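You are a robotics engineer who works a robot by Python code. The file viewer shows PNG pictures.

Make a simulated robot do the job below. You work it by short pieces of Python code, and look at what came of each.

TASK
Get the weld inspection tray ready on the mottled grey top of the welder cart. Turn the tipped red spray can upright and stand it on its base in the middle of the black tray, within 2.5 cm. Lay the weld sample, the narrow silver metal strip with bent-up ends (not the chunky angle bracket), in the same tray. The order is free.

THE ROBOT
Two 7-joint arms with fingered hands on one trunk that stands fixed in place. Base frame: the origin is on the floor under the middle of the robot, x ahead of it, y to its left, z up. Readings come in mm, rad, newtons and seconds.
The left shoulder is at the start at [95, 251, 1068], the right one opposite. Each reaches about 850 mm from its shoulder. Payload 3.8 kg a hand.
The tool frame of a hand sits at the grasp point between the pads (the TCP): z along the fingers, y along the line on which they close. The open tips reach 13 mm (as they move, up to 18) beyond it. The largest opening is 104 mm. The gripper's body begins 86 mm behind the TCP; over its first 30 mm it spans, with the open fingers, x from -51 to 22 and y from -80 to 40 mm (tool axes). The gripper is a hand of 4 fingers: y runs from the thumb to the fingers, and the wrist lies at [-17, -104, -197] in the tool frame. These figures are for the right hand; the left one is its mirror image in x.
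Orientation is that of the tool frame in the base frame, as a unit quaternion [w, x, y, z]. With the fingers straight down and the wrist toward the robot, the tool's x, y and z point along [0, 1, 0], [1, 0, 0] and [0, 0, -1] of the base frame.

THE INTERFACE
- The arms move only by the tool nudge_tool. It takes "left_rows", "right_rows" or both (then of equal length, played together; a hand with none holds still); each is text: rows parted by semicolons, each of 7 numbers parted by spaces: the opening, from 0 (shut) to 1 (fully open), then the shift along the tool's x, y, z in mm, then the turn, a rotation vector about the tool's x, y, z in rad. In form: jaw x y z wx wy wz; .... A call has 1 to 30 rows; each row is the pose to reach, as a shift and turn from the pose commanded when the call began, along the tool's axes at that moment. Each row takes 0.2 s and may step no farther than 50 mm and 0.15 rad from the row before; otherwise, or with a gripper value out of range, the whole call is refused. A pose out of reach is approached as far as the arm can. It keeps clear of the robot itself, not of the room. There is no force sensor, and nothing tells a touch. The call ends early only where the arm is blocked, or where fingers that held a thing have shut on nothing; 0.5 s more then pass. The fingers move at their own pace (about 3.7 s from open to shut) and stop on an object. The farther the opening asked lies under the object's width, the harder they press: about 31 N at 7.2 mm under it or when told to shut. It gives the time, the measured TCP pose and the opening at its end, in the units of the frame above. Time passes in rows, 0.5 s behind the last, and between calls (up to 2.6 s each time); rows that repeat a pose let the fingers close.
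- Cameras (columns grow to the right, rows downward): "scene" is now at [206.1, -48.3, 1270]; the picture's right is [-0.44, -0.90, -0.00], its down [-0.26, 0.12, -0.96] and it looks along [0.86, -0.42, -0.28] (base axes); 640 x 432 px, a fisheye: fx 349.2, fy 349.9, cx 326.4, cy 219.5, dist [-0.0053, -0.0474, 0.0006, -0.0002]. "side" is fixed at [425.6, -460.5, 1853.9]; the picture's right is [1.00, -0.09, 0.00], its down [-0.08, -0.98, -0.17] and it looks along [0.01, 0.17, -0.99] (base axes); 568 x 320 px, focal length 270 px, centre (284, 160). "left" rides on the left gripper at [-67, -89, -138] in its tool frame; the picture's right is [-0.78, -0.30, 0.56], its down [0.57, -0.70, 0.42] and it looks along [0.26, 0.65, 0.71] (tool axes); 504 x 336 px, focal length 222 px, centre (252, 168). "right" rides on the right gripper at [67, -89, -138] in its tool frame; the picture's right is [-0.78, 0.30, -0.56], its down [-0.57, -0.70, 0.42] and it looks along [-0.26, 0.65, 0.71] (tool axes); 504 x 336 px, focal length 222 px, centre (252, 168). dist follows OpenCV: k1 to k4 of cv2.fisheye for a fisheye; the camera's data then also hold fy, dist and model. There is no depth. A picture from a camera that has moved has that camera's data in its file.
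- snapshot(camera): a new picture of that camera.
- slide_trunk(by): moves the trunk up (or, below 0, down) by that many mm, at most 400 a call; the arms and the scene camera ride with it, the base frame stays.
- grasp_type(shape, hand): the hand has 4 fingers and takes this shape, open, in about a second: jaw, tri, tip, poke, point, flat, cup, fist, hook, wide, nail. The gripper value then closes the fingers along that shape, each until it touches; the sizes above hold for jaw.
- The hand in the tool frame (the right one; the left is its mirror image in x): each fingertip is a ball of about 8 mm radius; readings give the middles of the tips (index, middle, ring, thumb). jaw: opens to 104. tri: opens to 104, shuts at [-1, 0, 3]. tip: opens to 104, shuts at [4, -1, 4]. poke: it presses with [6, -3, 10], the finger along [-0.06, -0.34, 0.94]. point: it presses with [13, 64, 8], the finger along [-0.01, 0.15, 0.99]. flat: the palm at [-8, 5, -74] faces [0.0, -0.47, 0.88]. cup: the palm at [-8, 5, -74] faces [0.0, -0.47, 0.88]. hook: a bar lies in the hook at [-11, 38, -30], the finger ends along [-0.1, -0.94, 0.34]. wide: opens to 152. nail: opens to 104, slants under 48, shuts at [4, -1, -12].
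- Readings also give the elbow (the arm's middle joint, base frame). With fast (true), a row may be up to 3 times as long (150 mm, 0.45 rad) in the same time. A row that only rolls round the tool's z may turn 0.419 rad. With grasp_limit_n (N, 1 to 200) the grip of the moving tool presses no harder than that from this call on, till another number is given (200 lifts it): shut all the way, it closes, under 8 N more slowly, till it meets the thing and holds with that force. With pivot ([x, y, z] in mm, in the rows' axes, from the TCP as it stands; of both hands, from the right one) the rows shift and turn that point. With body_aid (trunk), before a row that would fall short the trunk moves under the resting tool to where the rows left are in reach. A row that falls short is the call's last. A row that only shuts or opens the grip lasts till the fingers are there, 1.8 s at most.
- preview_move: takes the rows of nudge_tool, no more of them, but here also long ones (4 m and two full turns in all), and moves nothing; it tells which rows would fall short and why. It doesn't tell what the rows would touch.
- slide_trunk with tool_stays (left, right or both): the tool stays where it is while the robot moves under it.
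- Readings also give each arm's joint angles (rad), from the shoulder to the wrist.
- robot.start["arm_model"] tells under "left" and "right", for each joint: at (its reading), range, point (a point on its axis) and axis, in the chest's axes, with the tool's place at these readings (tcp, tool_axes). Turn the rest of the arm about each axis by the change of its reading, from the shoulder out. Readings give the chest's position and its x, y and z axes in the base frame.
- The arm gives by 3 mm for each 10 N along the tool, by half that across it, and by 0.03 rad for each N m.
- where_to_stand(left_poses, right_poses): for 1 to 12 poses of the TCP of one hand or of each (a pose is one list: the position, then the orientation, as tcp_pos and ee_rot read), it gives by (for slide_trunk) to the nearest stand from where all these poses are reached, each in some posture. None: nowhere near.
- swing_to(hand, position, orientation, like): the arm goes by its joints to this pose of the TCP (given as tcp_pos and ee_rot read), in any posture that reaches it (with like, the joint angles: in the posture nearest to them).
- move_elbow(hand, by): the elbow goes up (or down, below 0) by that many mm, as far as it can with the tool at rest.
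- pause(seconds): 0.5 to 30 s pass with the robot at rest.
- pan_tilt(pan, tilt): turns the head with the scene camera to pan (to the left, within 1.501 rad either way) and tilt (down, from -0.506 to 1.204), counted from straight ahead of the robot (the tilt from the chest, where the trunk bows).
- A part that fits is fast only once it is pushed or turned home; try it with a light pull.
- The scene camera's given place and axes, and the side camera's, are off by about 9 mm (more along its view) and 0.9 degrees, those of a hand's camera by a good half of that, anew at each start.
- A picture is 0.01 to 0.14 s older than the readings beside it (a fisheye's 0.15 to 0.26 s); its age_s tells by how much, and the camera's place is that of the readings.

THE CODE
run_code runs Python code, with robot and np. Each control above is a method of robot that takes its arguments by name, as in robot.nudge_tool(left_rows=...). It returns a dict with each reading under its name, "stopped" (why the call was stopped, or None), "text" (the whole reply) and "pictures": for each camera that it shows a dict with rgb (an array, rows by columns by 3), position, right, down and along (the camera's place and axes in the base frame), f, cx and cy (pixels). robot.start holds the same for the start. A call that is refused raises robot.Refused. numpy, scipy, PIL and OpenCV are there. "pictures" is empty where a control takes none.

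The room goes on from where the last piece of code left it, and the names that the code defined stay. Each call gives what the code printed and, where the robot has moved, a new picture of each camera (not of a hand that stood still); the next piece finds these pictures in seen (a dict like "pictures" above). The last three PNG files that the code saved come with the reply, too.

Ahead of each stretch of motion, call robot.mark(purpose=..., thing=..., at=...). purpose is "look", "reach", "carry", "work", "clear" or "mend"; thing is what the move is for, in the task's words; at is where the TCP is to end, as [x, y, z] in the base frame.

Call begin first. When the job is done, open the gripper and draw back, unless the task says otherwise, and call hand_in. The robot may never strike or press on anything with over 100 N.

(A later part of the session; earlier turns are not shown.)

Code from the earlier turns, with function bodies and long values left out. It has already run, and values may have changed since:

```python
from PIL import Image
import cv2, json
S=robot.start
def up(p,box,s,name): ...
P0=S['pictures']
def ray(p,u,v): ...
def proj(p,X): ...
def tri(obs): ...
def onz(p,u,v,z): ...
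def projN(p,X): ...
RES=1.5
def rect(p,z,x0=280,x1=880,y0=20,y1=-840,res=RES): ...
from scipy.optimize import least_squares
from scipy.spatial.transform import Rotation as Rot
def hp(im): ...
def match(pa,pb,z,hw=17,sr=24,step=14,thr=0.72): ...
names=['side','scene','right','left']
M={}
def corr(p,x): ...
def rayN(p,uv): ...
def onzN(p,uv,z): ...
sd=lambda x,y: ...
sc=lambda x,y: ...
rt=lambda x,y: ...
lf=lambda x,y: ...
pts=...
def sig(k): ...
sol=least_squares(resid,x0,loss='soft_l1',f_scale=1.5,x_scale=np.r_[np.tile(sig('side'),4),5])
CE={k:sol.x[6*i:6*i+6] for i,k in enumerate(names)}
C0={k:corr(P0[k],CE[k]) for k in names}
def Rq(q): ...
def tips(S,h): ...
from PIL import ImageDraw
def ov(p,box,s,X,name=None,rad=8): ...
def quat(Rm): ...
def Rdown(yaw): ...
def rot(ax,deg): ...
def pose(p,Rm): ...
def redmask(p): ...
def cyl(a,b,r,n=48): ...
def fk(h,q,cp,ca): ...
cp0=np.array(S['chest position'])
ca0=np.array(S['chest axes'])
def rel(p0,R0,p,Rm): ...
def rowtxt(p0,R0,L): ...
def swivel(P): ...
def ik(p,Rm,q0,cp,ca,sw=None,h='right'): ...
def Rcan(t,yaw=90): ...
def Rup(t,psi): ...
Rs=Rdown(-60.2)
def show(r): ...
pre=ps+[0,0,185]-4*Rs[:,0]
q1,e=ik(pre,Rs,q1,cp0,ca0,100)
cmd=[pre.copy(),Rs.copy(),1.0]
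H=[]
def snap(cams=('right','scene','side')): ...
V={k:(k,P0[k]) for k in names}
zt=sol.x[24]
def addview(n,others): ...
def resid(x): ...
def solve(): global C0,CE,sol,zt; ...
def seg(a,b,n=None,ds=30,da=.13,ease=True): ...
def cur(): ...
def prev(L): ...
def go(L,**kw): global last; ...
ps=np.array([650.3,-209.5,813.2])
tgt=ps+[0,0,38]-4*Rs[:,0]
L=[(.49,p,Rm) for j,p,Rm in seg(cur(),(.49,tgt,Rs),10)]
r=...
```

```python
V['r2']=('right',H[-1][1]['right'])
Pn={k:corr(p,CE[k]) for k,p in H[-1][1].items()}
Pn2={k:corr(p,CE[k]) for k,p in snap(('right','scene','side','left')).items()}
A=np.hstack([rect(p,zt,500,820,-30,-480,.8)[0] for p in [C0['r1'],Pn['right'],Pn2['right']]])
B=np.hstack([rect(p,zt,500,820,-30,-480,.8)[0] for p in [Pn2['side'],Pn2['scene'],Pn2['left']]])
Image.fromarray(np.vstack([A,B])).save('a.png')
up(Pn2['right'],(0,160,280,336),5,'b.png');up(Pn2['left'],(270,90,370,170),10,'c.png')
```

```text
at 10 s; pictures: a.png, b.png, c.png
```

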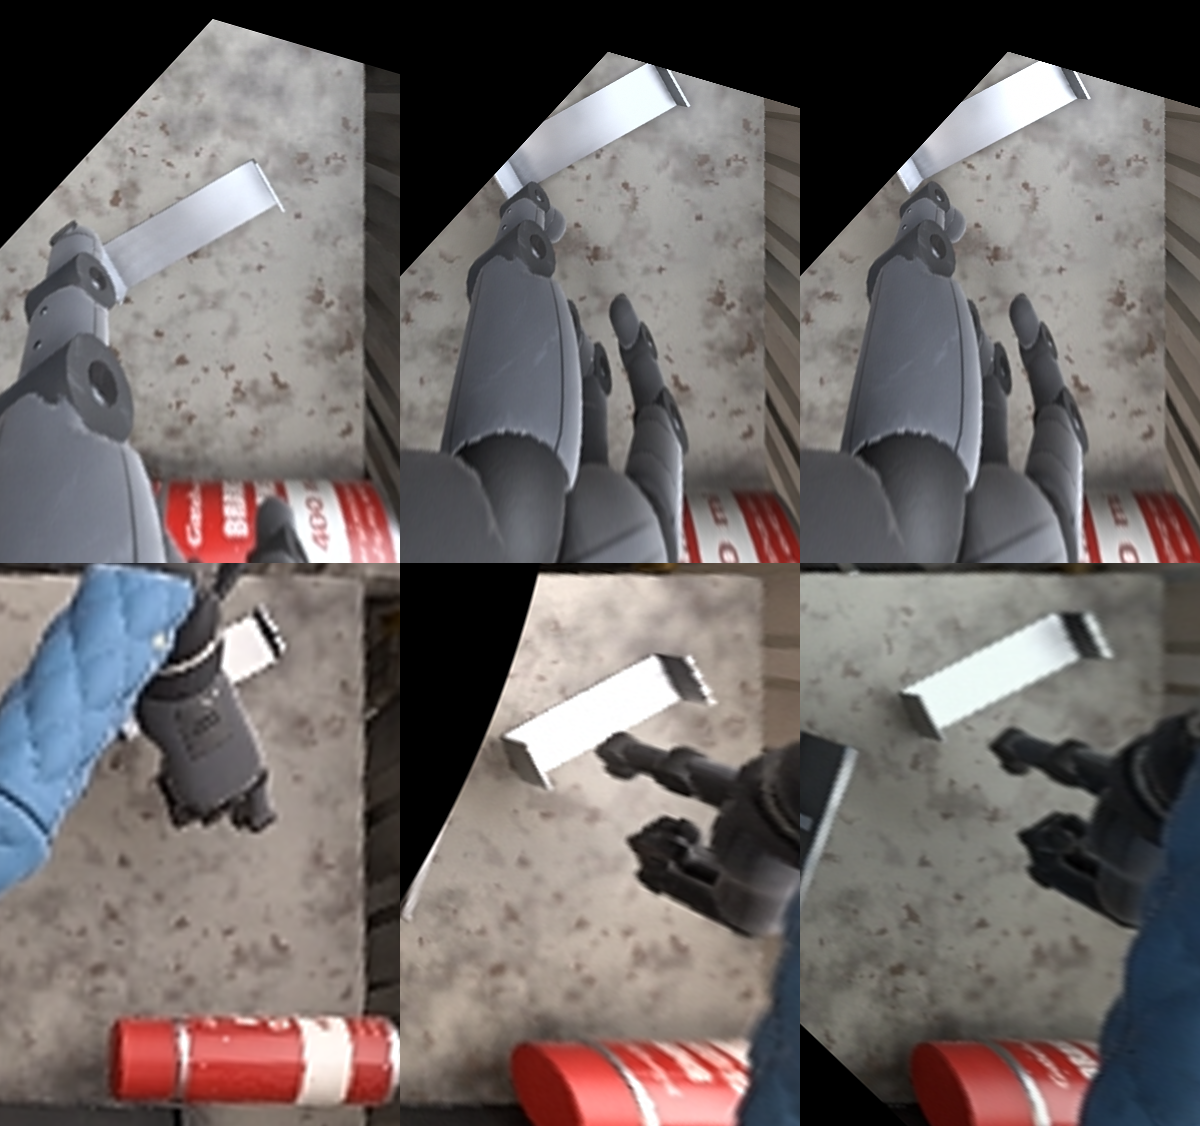

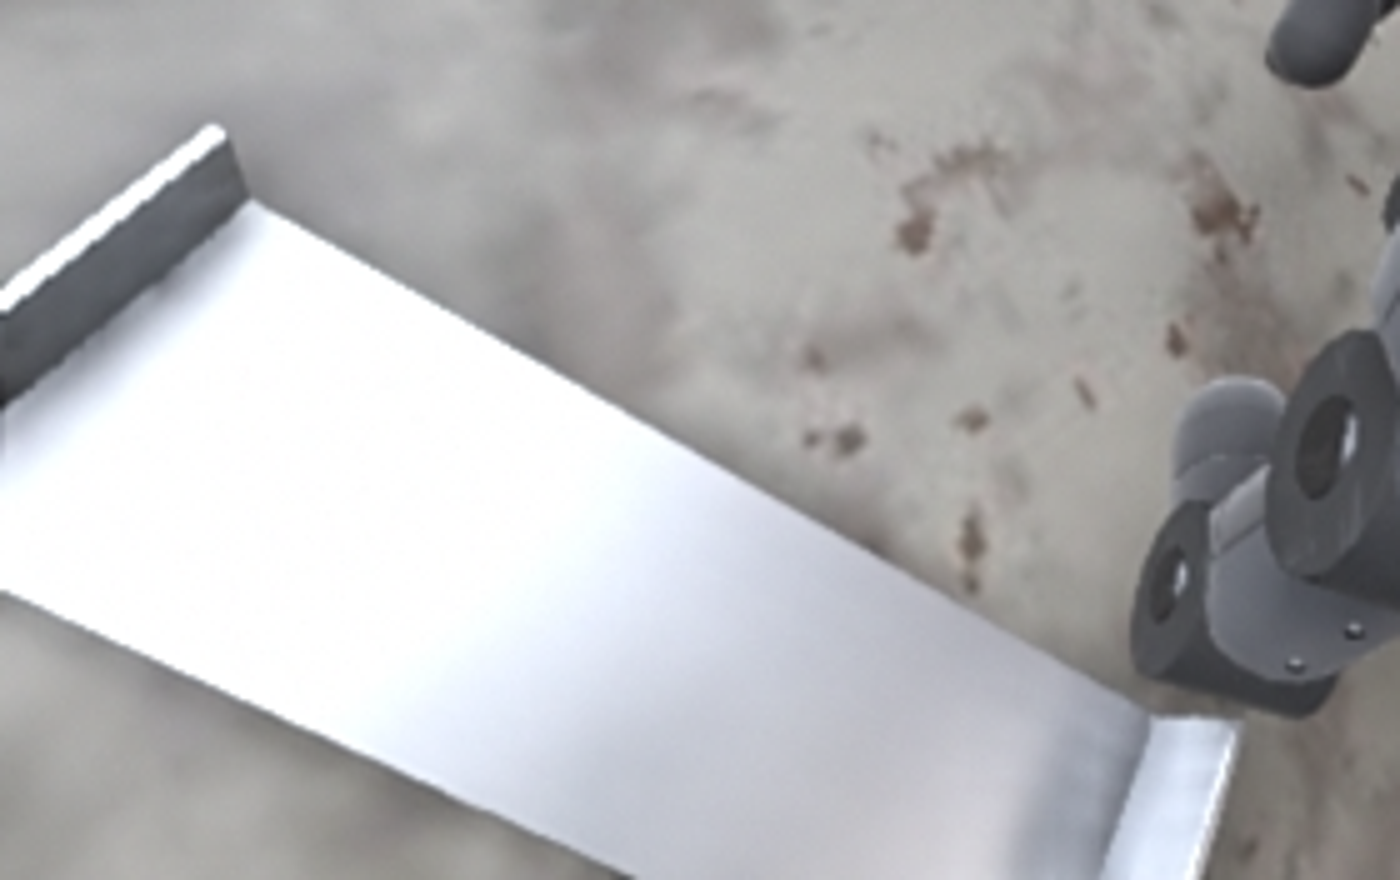

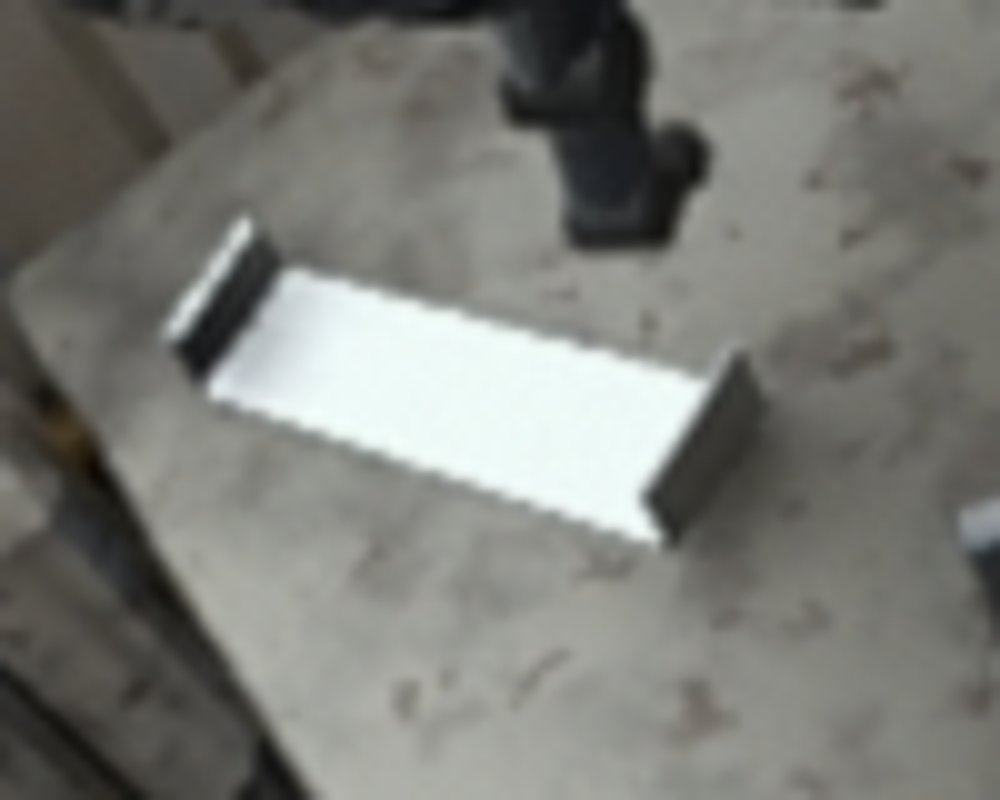

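```python
raw=snap(('right','scene','side','left'))
V['r2']=('right',raw['right'])
def match2(pa,pb,z,box=(560,790,-150,-400),res=.8,hw=22,sr=12,step=16,thr=.7):
    a,uva=rect(pa,z,*box,res);b,uvb=rect(pb,z,*box,res)
    f=lambda im:cv2.GaussianBlur(im[...,2].astype(np.float32),(0,0),1.8)-cv2.GaussianBlur(im[...,2].astype(np.float32),(0,0),10)
    A=f(a);B=f(b);out=[]
    for r in range(hw+sr,A.shape[0]-hw-sr,step):
        for c in range(hw+sr,A.shape[1]-hw-sr,step):
            if a[r-hw:r+hw+1,c-hw:c+hw+1].sum(-1).min()<150: continue
            m=cv2.matchTemplate(B[r-hw-sr:r+hw+sr+1,c-hw-sr:c+hw+sr+1],A[r-hw:r+hw+1,c-hw:c+hw+1],cv2.TM_CCOEFF_NORMED)
            i,j=np.unravel_index(m.argmax(),m.shape)
            if m[i,j]<thr or i in(0,2*sr) or j in(0,2*sr): continue
            di=i-sr+.5*(m[i-1,j]-m[i+1,j])/(m[i-1,j]-2*m[i,j]+m[i+1,j]);dj=j-sr+.5*(m[i,j-1]-m[i,j+1])/(m[i,j-1]-2*m[i,j]+m[i,j+1])
            out.append((uva[r,c].astype(float),projN(pb,[box[0]+(c+dj)*res,box[2]-(r+di)*res,z]),(c,r,dj,di,m[i,j])))
    return out
for a in ('r1','right','left'):
    M[a,'r2']=match2(C0[a],corr(raw['right'],CE['right']),zt);print(a,len(M[a,'r2']),np.median([t[2][2:4] for t in M[a,'r2']],0)*.8)
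solve()
Pn3={k:corr(p,CE[k]) for k,p in raw.items()}
Image.fromarray(np.hstack([rect(p,zt+3,560,750,-40,-200,.3)[0] for p in [Pn2['right'],Pn3['right']]])).save('a.png')
up(Pn3['right'],(0,160,280,336),5,'b.png')
ov(Pn3['right'],(200,100,340,320),5,tips(last,'right'),'c.png')
for uv in [(252,200),(1150,716),(0,588),(635,878)]: print(onz(Pn3['right'],uv[0]/5,160+uv[1]/5,zt+3).round(1))
```

```text
r1 52 [1.01031426 1.81656075]
right 45 [0.81642892 2.02250509]
left 40 [1.49957932 1.86431353]
[[-2.2274  0.4962 10.6795  0.0062  0.0039  0.0003]
 [ 9.0886 -4.5397 11.3631  0.0119  0.0081 -0.0015]
 [ 1.0754 -0.8142  2.6691 -0.0032 -0.0053 -0.0014]
 [-1.5479 -1.8692  5.1343  0.0069 -0.0082 -0.0068]] 815.9695708484209 0.7602590275526886 2.8891275059127643
tray top near-left [ 404.  -461.9  854.7]
tray top far-left [ 635.8 -465.4  859.4]
tray top far-right [ 637.6 -759.3  856.3]
tray top near-right [ 402.7 -760.6  853.7]
tray bot near-left [ 402.2 -462.9  817. ]
cart far-left [791.8 -43.9 812.2]
cart near-left [314.2 -41.4 807.4]
cart far-right [ 791.4 -779.8  816.4]
cart near-right [ 314.2 -777.5  816.5]
strip top far L [ 703.  -159.3  840.7]
strip top far R [ 721.9 -194.2  841. ]
strip top near L [ 580.6 -230.8  842.5]
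strip top near R [ 600.3 -263.6  841.5]
br top L [ 500.9 -167.4  886.1]
br top R [ 461.7 -276.6  885.3]
br foot R [ 401.7 -255.1  821.9]
cap centre [ 587.  -428.4  851.1]
[ 720.  -111.5  819. ]
[ 602.  -173.5  819. ]
[691.  -82.3 819. ]
[ 631.1 -114.1  819. ]
at 10 s; pictures: a.png, b.png, c.png
```

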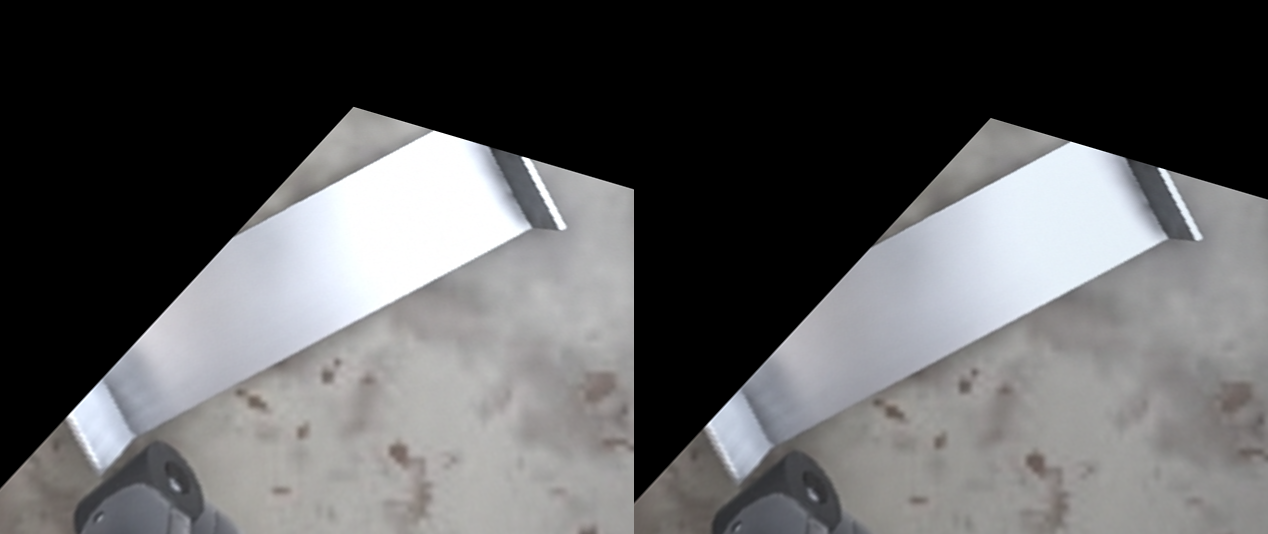

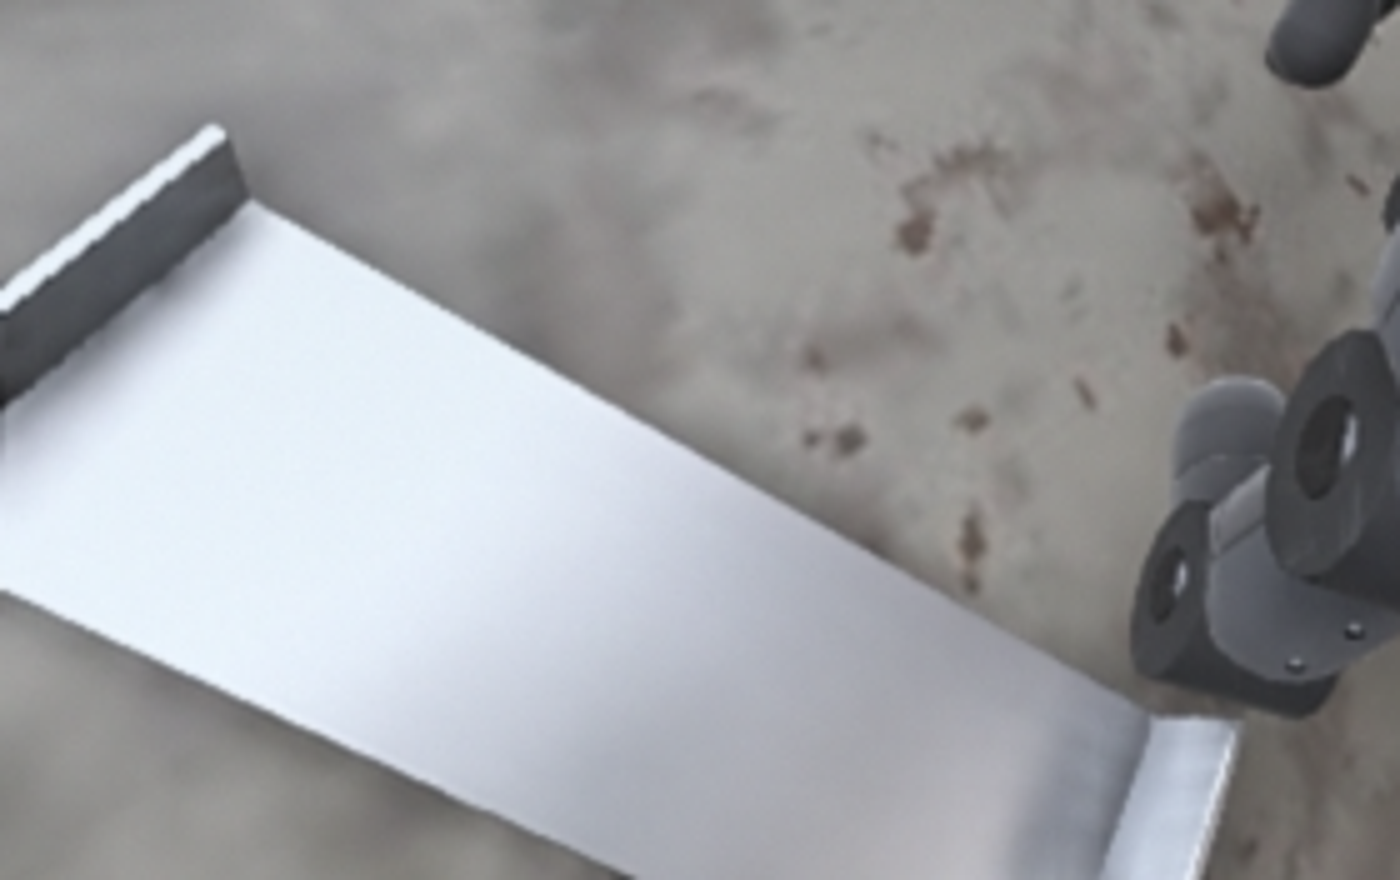

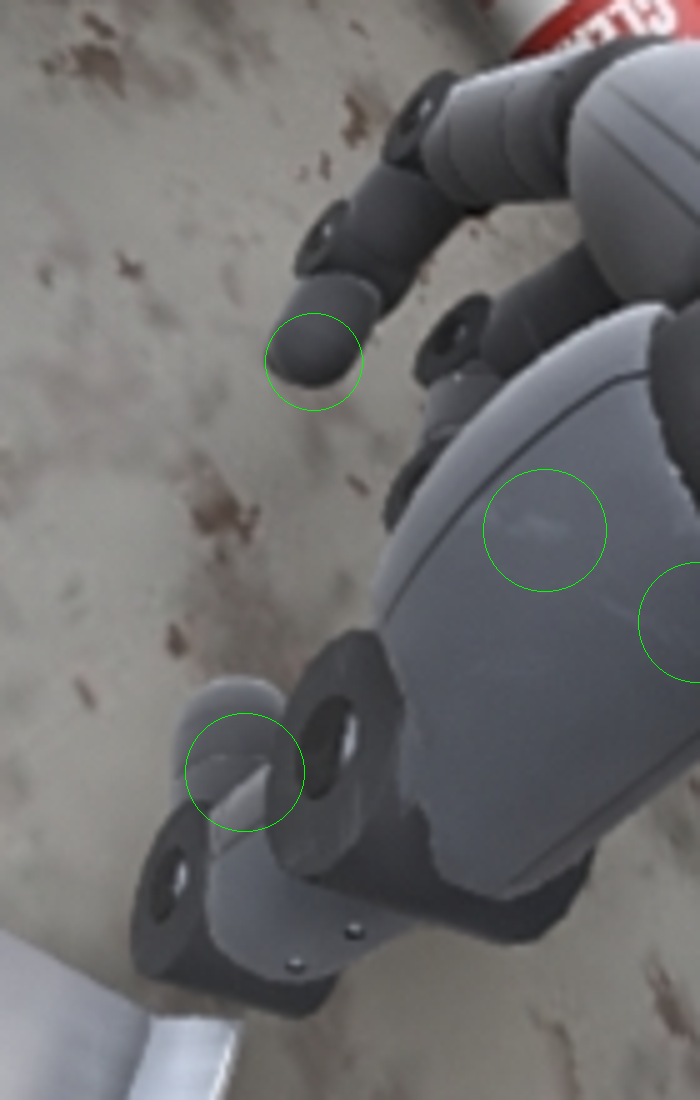

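```python
Rs=Rdown(-71.3);ps=np.array([651.6,-123.8,815.])
off=np.array([4.6,-1.1,0])
g=ps-Rs@off
robot.mark(purpose='reach',thing='weld sample',at=[float(v) for v in g.round()])
L=seg(cur(),(.49,g+[0,0,38],Rs),5)
L=[(j,p+[0,0,dz],Rm) for (j,p,Rm),dz in zip(L,[5,8,7,3,-4])]+[(.49,g+[0,0,23],Rs),(.49,g+[0,0,16],Rs)]
if prev(L+[(.49,g-[0,0,5],Rs)]):
    r=go(L);raw=snap(('right','scene','side','left'));H.append((r,raw))
    Pn={k:corr(p,CE[k]) for k,p in raw.items()}
    T=tips(r,'right')[[0,3]]
    ov(Pn['right'],(100,90,380,336),4,np.vstack([T,T-[0,0,15]]),'a.png');up(raw['left'],(260,50,400,170),7,'c.png')
```

```text
every row is in reach
right fingertips at the last pose, as now bent (base frame): [[667.0, -153.0, 820.0], [636.0, -127.0, 856.0], [617.0, -129.0, 864.0], [637.0, -94.0, 821.0]]
{'stopped': None, 'time_s': 11.6, 'right_tcp_pos': [648.1, -126.6, 830.1], 'right_ee_rot': [0.002, 0.987, 0.164, 0.001], 'right_finger_gap': 50.8, 'right_fingertips': [[9.6, 32.1, -8.6], [-11.0, -2.5, -46.4], [-29.9, -6.8, -54.2], [0.0, -34.3, -11.8]], 'right_joint angles': [1.841, 0.143, -1.817, 1.197, 1.223, -1.801, 2.265], 'right_elbow': [421.0, -269.8, 1085.3], 'chest position': [79.4, 1.0, 1071.2]}
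err [ 0.5 -0.3 -0.9] [-0.004 -0.003  0.003]
at 12 s; pictures: scene, right, side, a.png, c.png
```

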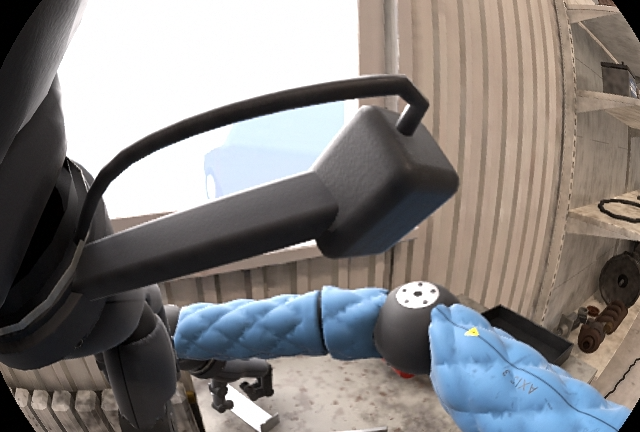

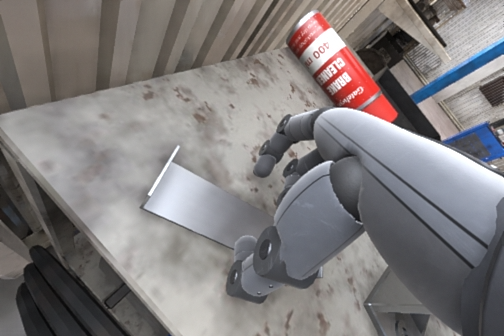

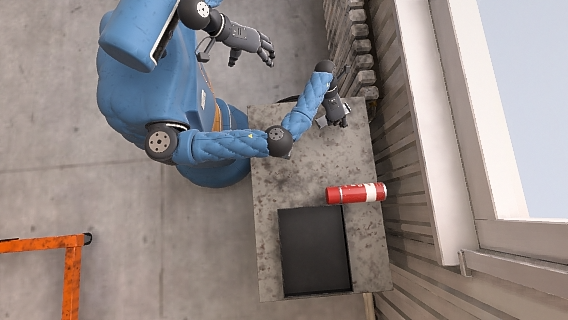

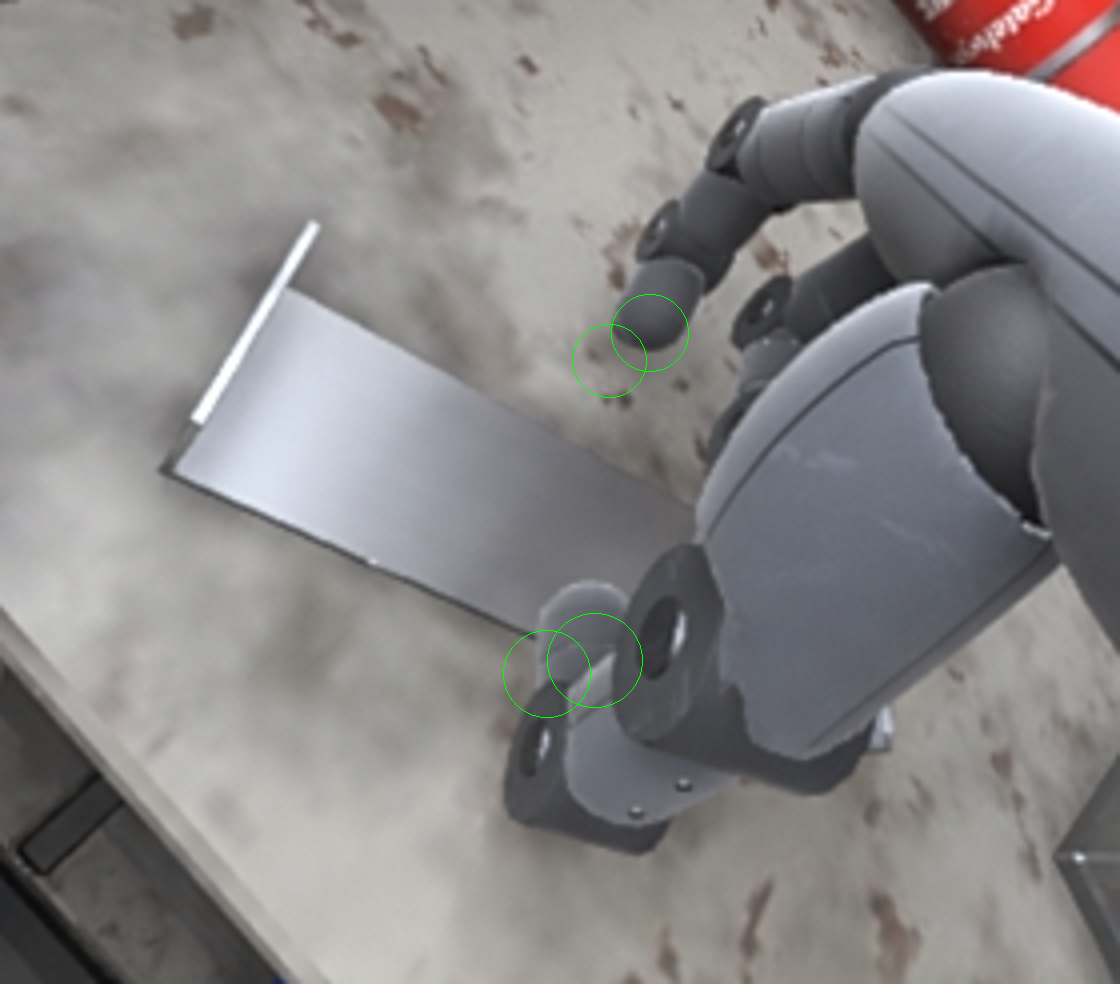

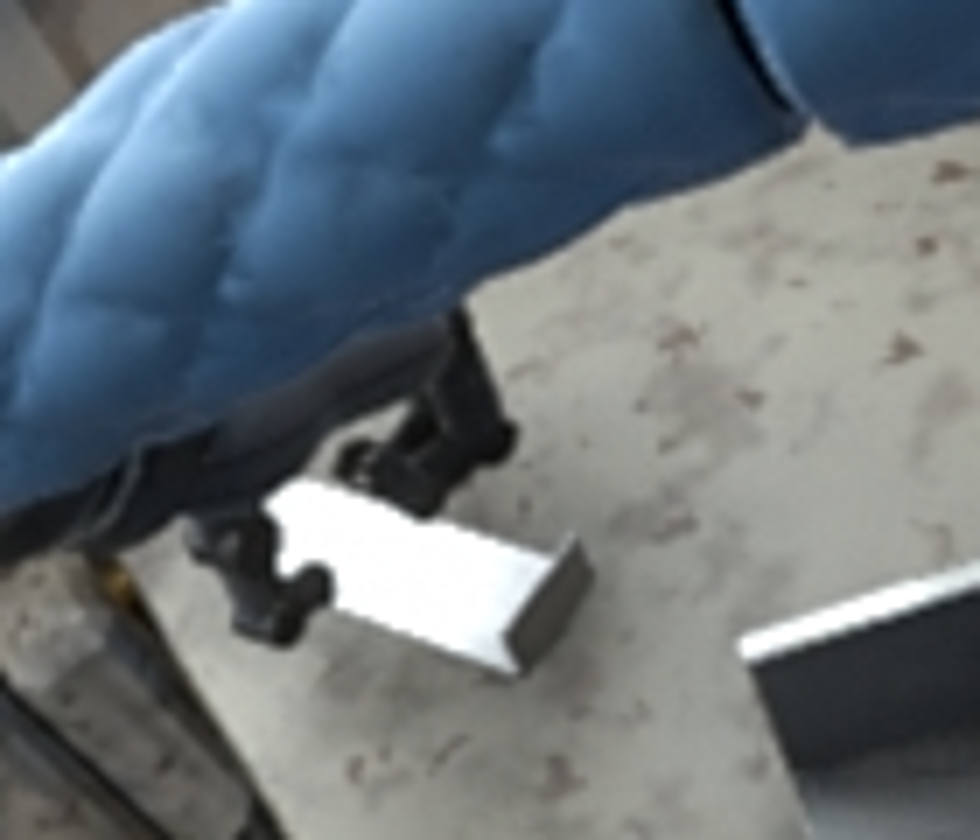

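```python
V['r3']=('right',raw['right'])
for a in ('r1','right','left','r2'):
    M[a,'r3']=match2(C0[a],corr(raw['right'],CE['right']),zt);print(a,len(M[a,'r3']),np.median([t[2][2:4] for t in M[a,'r3']],0)*.8)
for a in ('r1','left'):
    m=match2(C0[a],corr(raw['right'],CE['right']),zt,box=(560,800,-30,-200));M[a,'r3']+=m;print(len(m))
V['l3']=('left',raw['left']);V['s3']=('scene',raw['scene'])
for n in ('l3','s3'):
    for a in ('right','left'):
        M[a,n]=match(C0[a],corr(V[n][1],CE[V[n][0]]),zt,sr=12);print(a,n,len(M[a,n]))
vn=[n for n in V if n!='side'];vs=np.array([.6,.6,.6,.003,.003,.003])
def cams(x):
    E={k:x[6*i:6*i+6] for i,k in enumerate(names)}
    return {n:corr(p,E[k]+(x[25+6*vn.index(n):31+6*vn.index(n)] if n in vn else 0)) for n,(k,p) in V.items()}
TL=tips(S,'left');TR=tips(S,'right');T3=tips(r,'right')
known=[('side',TL[3],(180+256/5,10+275/5),.6),('side',TL[0],(180+457/5,10+280/5),.6),('scene',TR[0],(500+221/6,200+630/6),1.),('scene',TR[3],(500+635/6,200+803/6),1.),
('r3',T3[0],(262,169),3),('r3',T3[3],(246.7,249),4),('right',TR[0],(261,151.5),3),('right',TR[1],(279.4,165.4),3)]
def resid2(x):
    C=cams(x);z=x[24];r=[]
    for (a,b),m in M.items():
        if not m: continue
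        ua=np.array([t[0] for t in m]);ub=np.array([t[1] for t in m])
        r.append(((projN(C[a],onzN(C[b],ub,z))-ua)/(.8 if a=='side' else 1.3)).ravel())
    for k,o in pts.items():
        X,_=tri([(C[c],u,v) for c,u,v in o])
        for c,u,v in o: r.append((projN(C[c],X)-[u,v])/.6)
    for c,X,uv,s in known: r.append((projN(C[c],X)-uv)/s)
    for i,k in enumerate(names): r.append(x[6*i:6*i+6]/sig(k))
    r.append(x[25:]/np.tile(vs,len(vn)))
    return np.concatenate(r)
s2=least_squares(resid2,np.r_[sol.x,np.zeros(6*len(vn))],loss='soft_l1',f_scale=1.5,x_scale=np.r_[np.tile(sig('side'),4),5,np.tile(vs,len(vn))],max_nfev=25)
print(s2.x[:24].reshape(4,6).round(4),s2.x[24],np.sqrt(np.linalg.inv(s2.jac.T@s2.jac)[24,24]));print(s2.x[25:].reshape(-1,6).round(4))
C2=cams(s2.x);zt=s2.x[24];CE={k:s2.x[6*i:6*i+6] for i,k in enumerate(names)}
E=[onz(C2['r2'],uv[0]/5,160+uv[1]/5,zt+3) for uv in [(252,200),(1150,716),(0,588),(635,878)]];print(np.round(E,1))
print(np.round([onz(C2['r3'],100+u/4,90+v/4,zt+3) for u,v in [(287,288),(695,505),(174,470),(535,633)]],1))
d=(E[0]-E[1])/np.linalg.norm(E[0]-E[1]);nrm=np.array([-d[1],d[0],0]);w=((E[2]+E[3])/2-E[0])@nrm;c=(E[0]+E[1])/2+nrm*w/2
print('centre',c,w,'tips along/across/up',[(np.round([(t-c)@d,(t-c)@nrm,t[2]-zt],1)) for t in T3[[0,3]]])
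edge=[c+d*a+nrm*b*w/2 for a in np.linspace(-67,67,15) for b in(-1,1)]
def ov2(p,box,s,name):
    im=ov(p,box,s,T3[[0,3]]);dr=ImageDraw.Draw(im)
    for x in edge:
        u,v=(projN(p,x)-box[:2])*s;dr.ellipse([u-2,v-2,u+2,v+2],fill=(255,0,0))
    im.save(name)
ov2(C2['r3'],(120,110,340,320),4,'a.png');ov2(C2['l3'],(270,90,360,160),10,'b.png');ov2(C2['s3'],(195,350,295,432),10,'c.png')
```

```text
r1 57 [-0.68658167  1.98608434]
right 48 [-1.49536297  1.96348792]
left 47 [-0.8338489   2.05922298]
r2 48 [-0.9184376  1.2516771]
23
37
right l3 9
left l3 21
right s3 20
left s3 19
[[-1.6593  1.0755  7.9263  0.0072  0.0008  0.0005]
 [ 9.1733 -4.2782  7.9024  0.011   0.0076 -0.002 ]
 [ 1.1509  1.0646  0.9803 -0.0041 -0.0068 -0.0019]
 [-2.612  -0.0486  2.7851  0.0049 -0.0059 -0.0057]] 814.9188987843103 1.1523137088469113
[[ 0.0376  0.0043  0.0638  0.0003  0.0004  0.0004]
 [ 0.0358 -0.292  -0.1928  0.     -0.0012  0.0005]
 [-0.1266  0.0966  0.0421  0.0004 -0.0015 -0.0001]
 [ 0.2509 -0.0649  0.1597  0.0008  0.0009  0.    ]
 [ 0.077   0.2611 -0.146  -0.0011  0.0008 -0.0002]
 [-0.3388  0.1274  0.1939 -0.0006 -0.002  -0.0007]
 [ 0.0491 -0.0982 -0.0038  0.0006  0.0002 -0.0011]
 [ 0.0267 -0.043  -0.0333  0.0004  0.0001 -0.0006]]
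[[ 718.2 -109.4  817.9]
 [ 599.1 -171.9  817.9]
 [ 688.9  -80.   817.9]
 [ 628.5 -112.1  817.9]]
[[ 717.2 -106.1  817.9]
 [ 629.5 -148.3  817.9]
 [ 701.4  -70.3  817.9]
 [ 639.4  -99.2  817.9]]
centre [ 649.49013506 -123.19697741  817.91889878] 39.49783221024791 tips along/across/up [array([  1.7, -35.5,  23.9]), array([ 2.5, 31.6, 26.8])]
at 12 s; pictures: a.png, b.png, c.png
```

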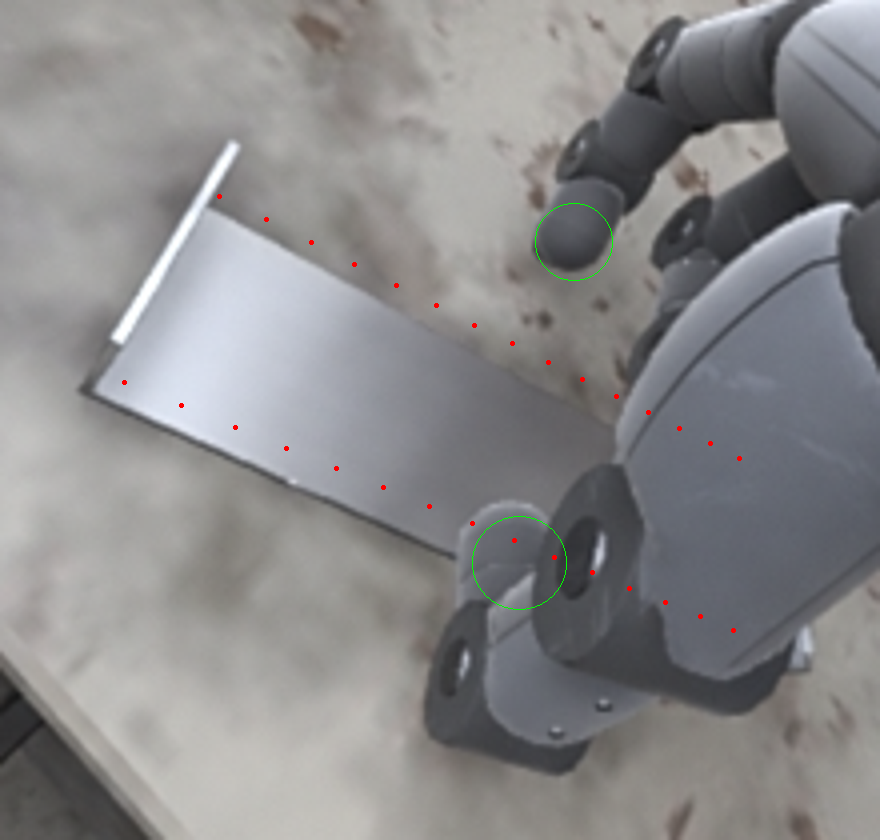

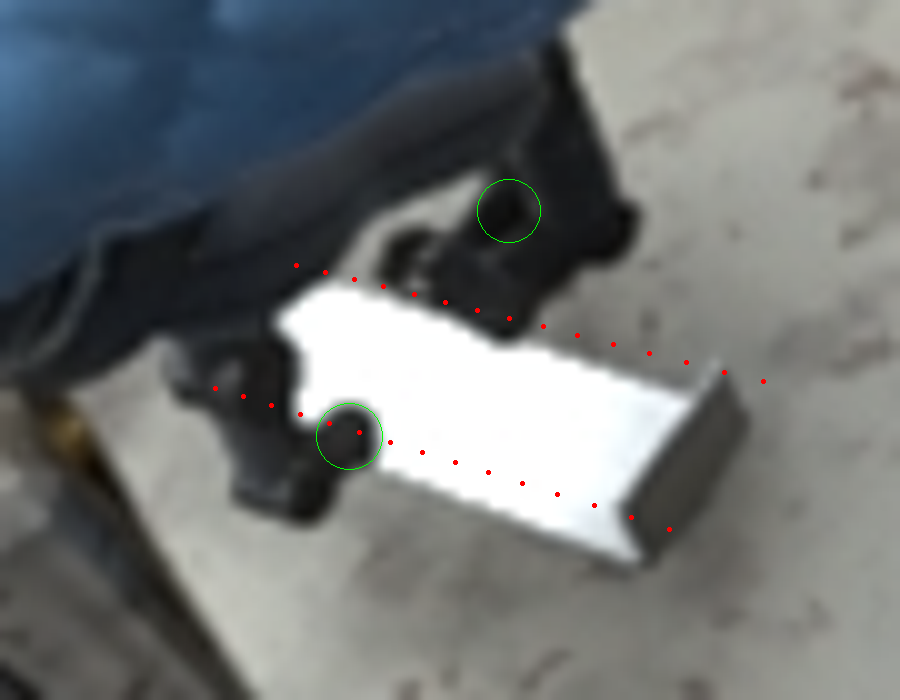

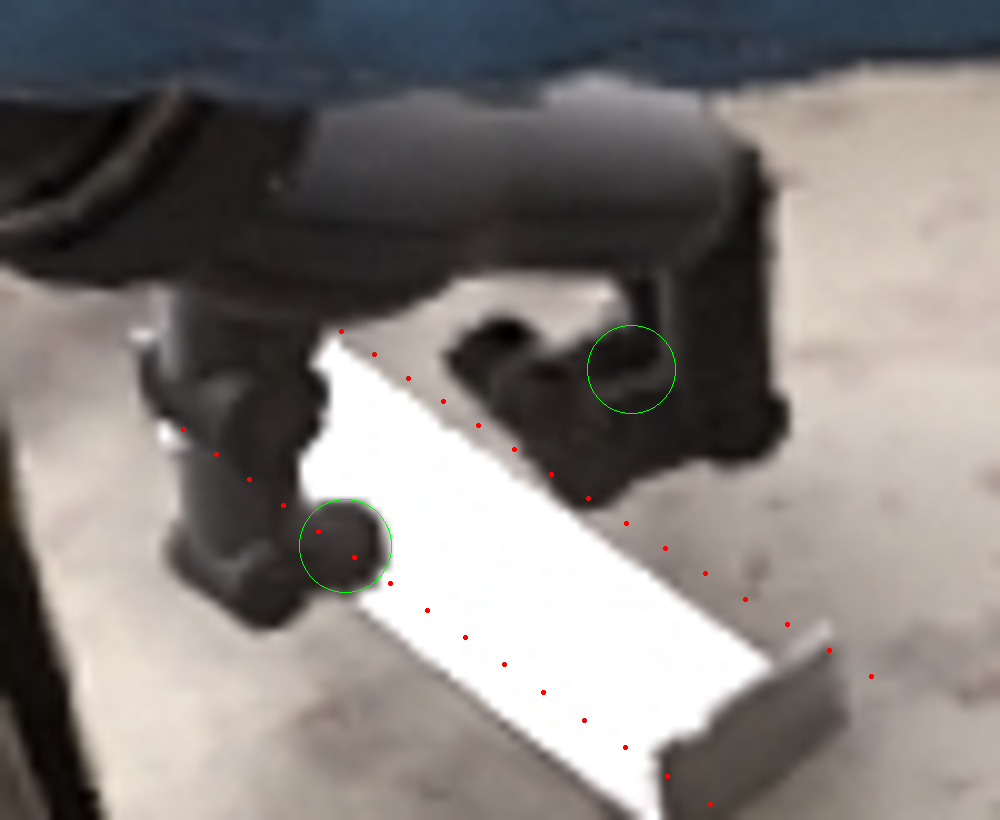

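```python
s=robot.snapshot(camera='right');p=s['pictures']['right'];print(s.get('time_s'))
a=rect(C2['r3'],zt+3,600,740,-50,-170,.25)[0];q=dict(C2['r3']);q['rgb']=p['rgb'];b=rect(q,zt+3,600,740,-50,-170,.25)[0]
Image.fromarray(np.hstack([a,b])).save('a.png')
Rt=Rq(r['right_ee_rot']);pt=np.array(r['right_tcp_pos'])
def toolx(p,u,v,x):
    o,d=ray(p,u,v);o=Rt.T@(o-pt);d=Rt.T@d;return o+d*(x-o[0])/d[0]
print('thumb IP',toolx(C2['r3'],235,276.2,9),'thumb MP',toolx(C2['r3'],266,249,12),'index DIP',toolx(C2['r3'],264.5,147.5,17))
for u,v in [(425,720),(432,670),(450,620),(440,742),(485,700)]: print(toolx(C2['r3'],120+u/4,110+v/4,9).round(1))
print(onz(C2['l3'],270+638/10,90+562/10,zt+3),onz(C2['l3'],270+622/10,90+508/10,zt+26),onz(C2['l3'],270+720/10,90+365/10,zt+26),onz(C2['r3'],120+236/4,110+144/4,zt+26),onz(C2['r3'],120+118/4,110+343/4,zt+26))
```

```text
None
thumb IP [  9.        -54.872768  -21.6493766] thumb MP [ 12.         -45.45856835 -49.147731  ] index DIP [17.         54.00353796 -9.70588135]
[  9.  -61.8 -17.2]
[  9.  -55.1 -13.9]
[  9.  -47.9 -13.8]
[  9.  -64.5 -23.4]
[  9.  -59.8 -31.3]
[ 578.48892198 -127.42328928  817.91889878] [ 576.05476809 -129.89438567  840.91889878] [ 592.3221338  -163.49792348  840.91889878] [ 718.57228618 -104.65774845  840.91889878] [701.85522572 -69.11651166 840.91889878]
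at 12 s; pictures: a.png
```

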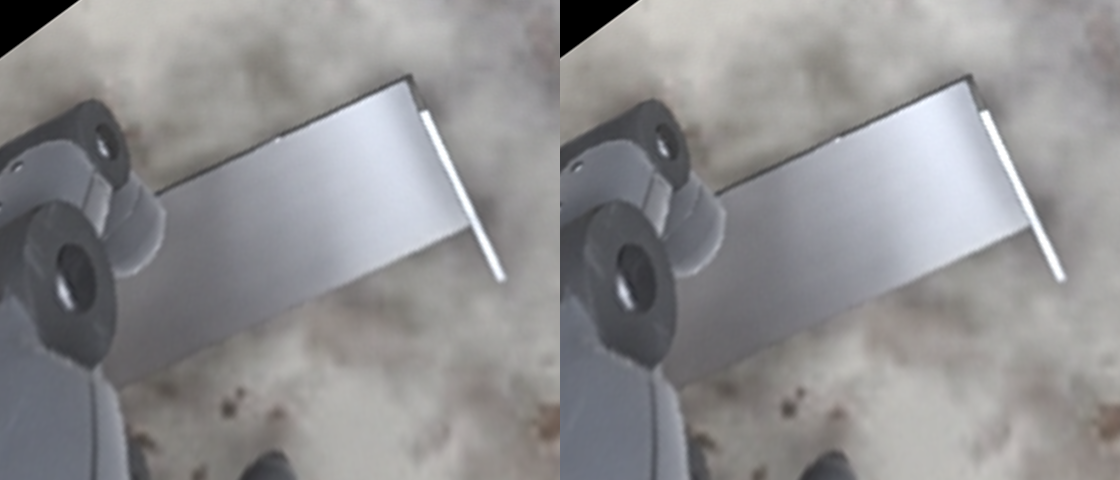

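```python
Rs=Rdown(-73.6)@rot([1,0,0],-1.4);ps=np.array([648.4,-116.9,815.])
o=Rs@np.array([4.6,-1.1,-6]);g=ps-[o[0],o[1],0]
L=[(.49,g+[0,0,13],Rs),(.49,g+[0,0,7],Rs),(.49,g+[0,0,2],Rs),(.49,g+[0,0,-2],Rs)]
r=go(L);raw=snap(('right','scene','left'))
up(raw['right'],(120,110,340,320),4,'a.png');up(raw['left'],(270,90,360,160),10,'b.png');up(raw['scene'],(195,350,295,432),10,'c.png')
```

```text
{'stopped': None, 'time_s': 12.7, 'right_tcp_pos': [645.8, -118.5, 814.8], 'right_ee_rot': [0.011, 0.99, 0.142, 0.002], 'right_finger_gap': 51.0, 'right_fingertips': [[9.6, 32.1, -8.6], [-11.0, -2.5, -46.4], [-29.9, -6.8, -54.2], [0.0, -34.3, -11.8]], 'right_joint angles': [1.805, 0.099, -1.824, 1.147, 1.213, -1.815, 2.309], 'right_elbow': [421.7, -253.6, 1069.6], 'chest position': [79.9, -1.0, 1070.1]}
err [1.5 0.9 1.8] [ 0.002 -0.    -0.001]
at 13 s; pictures: scene, right, side, a.png, b.png, c.png
```

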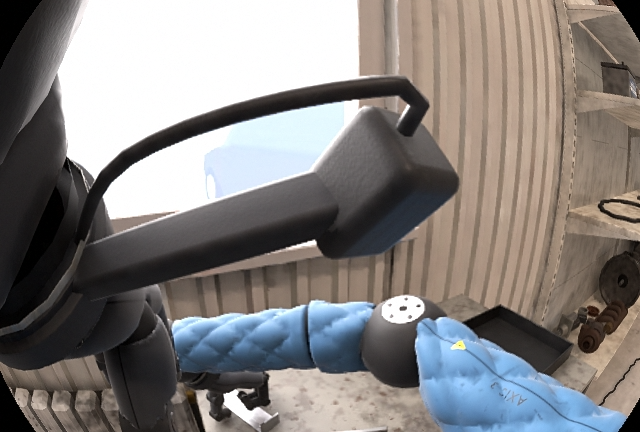

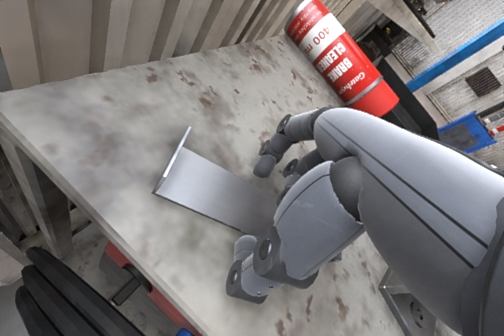

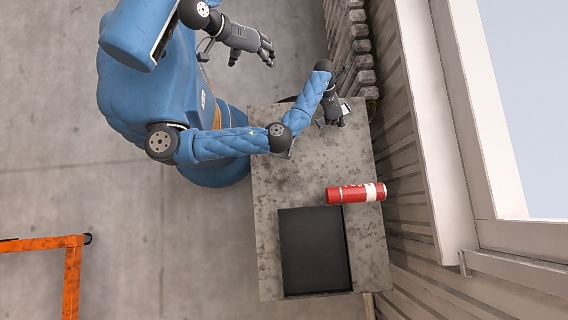

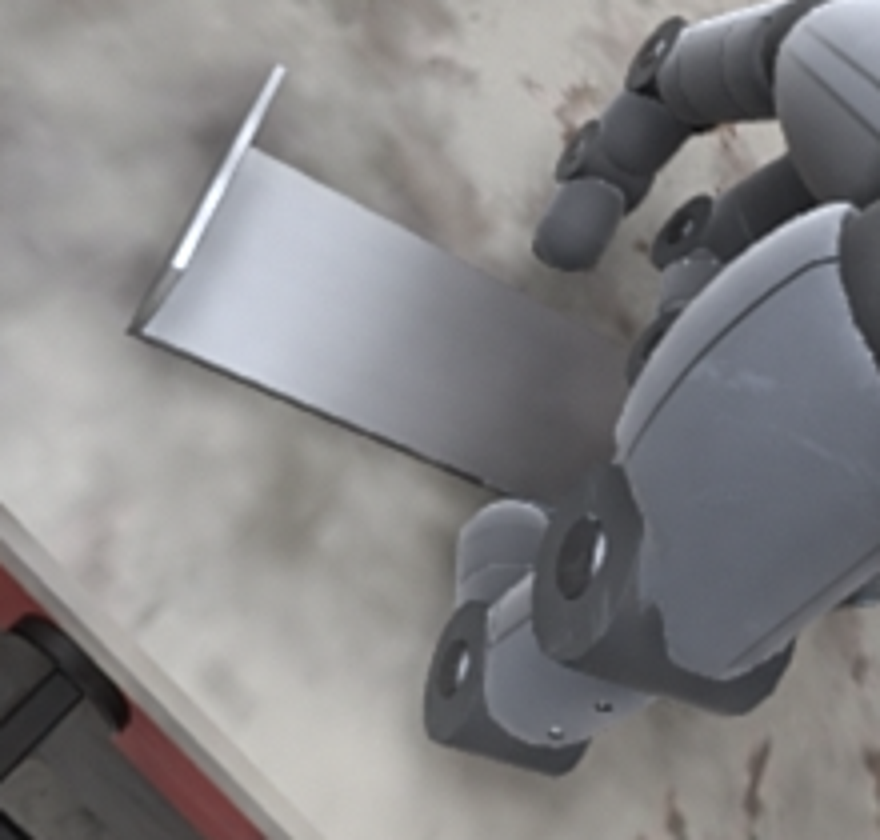

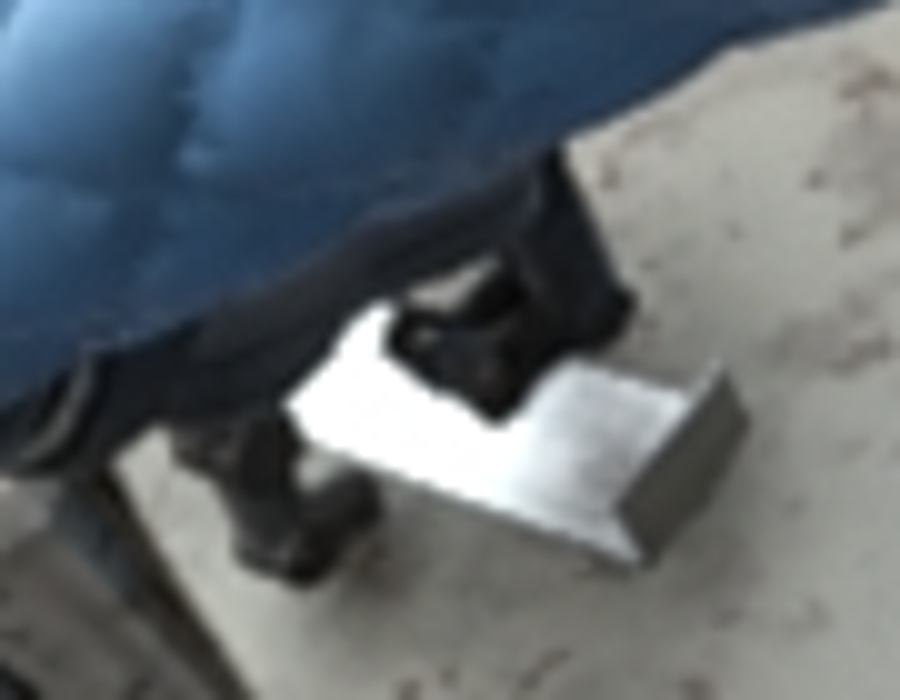

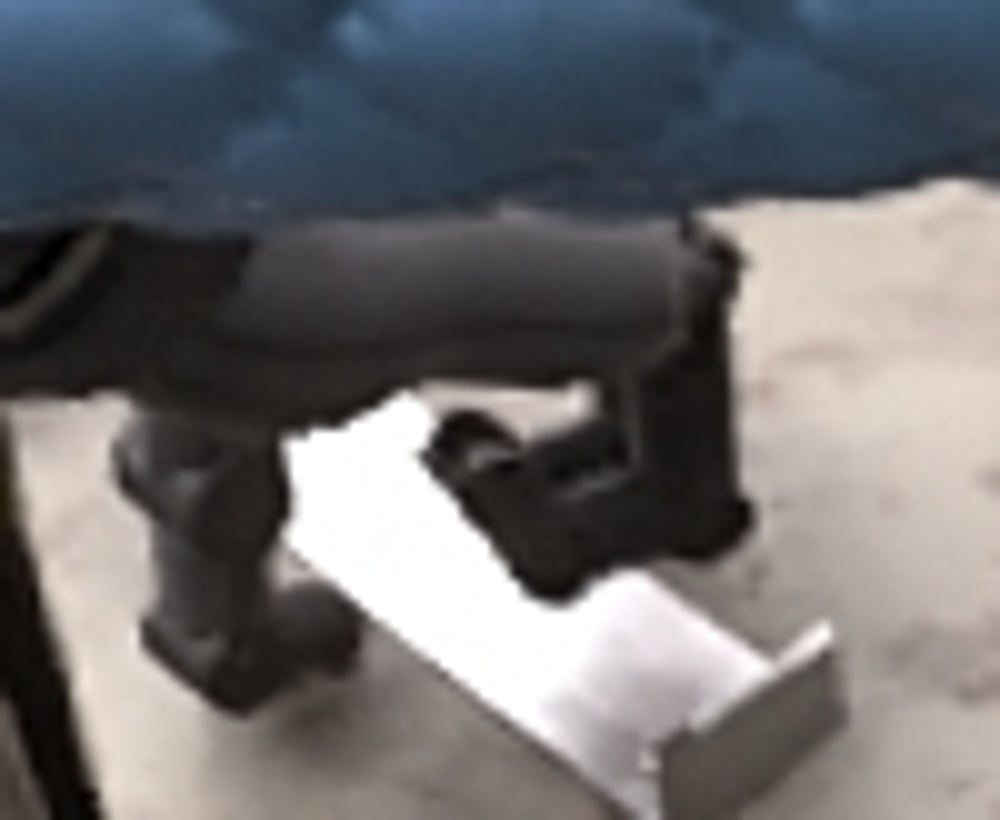

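```python
raw_prev=raw
r=go([(.49,g+[0,0,-4],Rs)]);raw=snap(('right',))
a=corr(raw_prev['right'],CE['right']);b=dict(a);b['rgb']=raw['right']['rgb']
m=match2(a,b,zt,box=(600,800,-40,-330));print(len(m))
def f(x):
    q=corr(b,x);return (projN(a,onzN(q,[t[1] for t in m],zt))-[t[0] for t in m]).ravel()
s=least_squares(f,np.zeros(6),loss='cauchy',f_scale=.3,x_scale=[1,1,1,.003,.003,.003]);print((corr(b,s.x)['position']-a['position']).round(2),s.x.round(4))
```

```text
{'stopped': None, 'time_s': 13.2, 'right_tcp_pos': [644.4, -117.6, 813.5], 'right_ee_rot': [0.009, 0.99, 0.143, 0.003], 'right_finger_gap': 50.1, 'right_fingertips': [[9.6, 32.1, -8.6], [-11.0, -2.5, -46.4], [-29.9, -6.8, -54.2], [1.3, -34.1, -12.9]], 'right_joint angles': [1.803, 0.099, -1.822, 1.15, 1.211, -1.813, 2.313], 'right_elbow': [419.4, -252.0, 1071.9], 'chest position': [79.5, -0.9, 1070.1]}
err [0.1 1.8 2.5] [ 0.006 -0.002  0.001]
162
[-0.04  0.2  -0.23] [-0.2058  0.2337  0.0245 -0.0029 -0.0005 -0.0025]
at 13 s; pictures: scene, side
```

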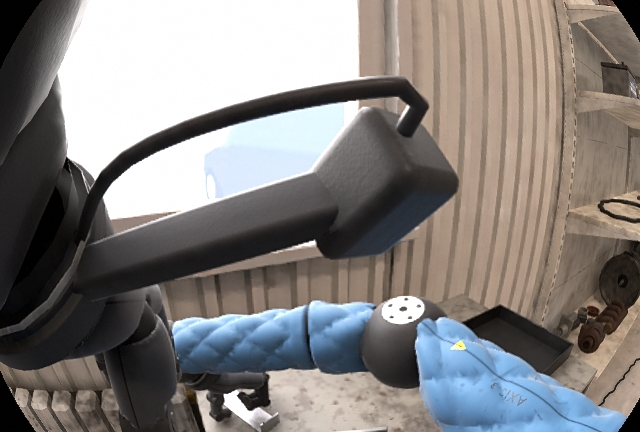

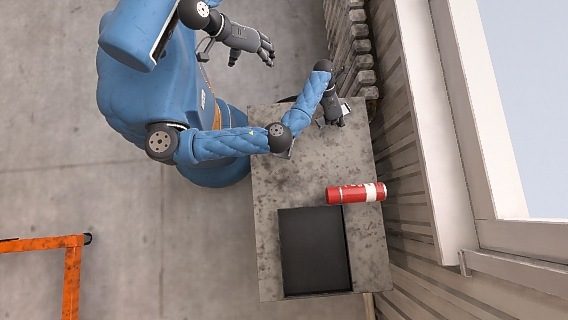

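```python
r=go([(0,g+[0,0,-4],Rs)],grasp_limit_n=8);raw=snap(('right','scene','left'))
up(raw['right'],(120,110,340,320),4,'a.png');up(raw['left'],(270,90,360,160),10,'b.png')
```

```text
{'stopped': None, 'time_s': 14.7, 'right_tcp_pos': [644.7, -117.8, 811.2], 'right_ee_rot': [0.011, 0.99, 0.142, 0.002], 'right_finger_gap': 34.6, 'right_fingertips': [[8.9, 23.7, -11.8], [-10.4, -3.0, -49.9], [-29.9, -6.5, -59.2], [1.5, -26.8, -13.1]], 'right_joint angles': [1.799, 0.099, -1.824, 1.152, 1.21, -1.813, 2.314], 'right_elbow': [417.3, -253.5, 1070.6], 'chest position': [79.8, -1.0, 1070.0]}
err [0.4 1.6 0.2] [ 0.002 -0.    -0.001]
at 15 s; pictures: scene, right, side, a.png, b.png
```

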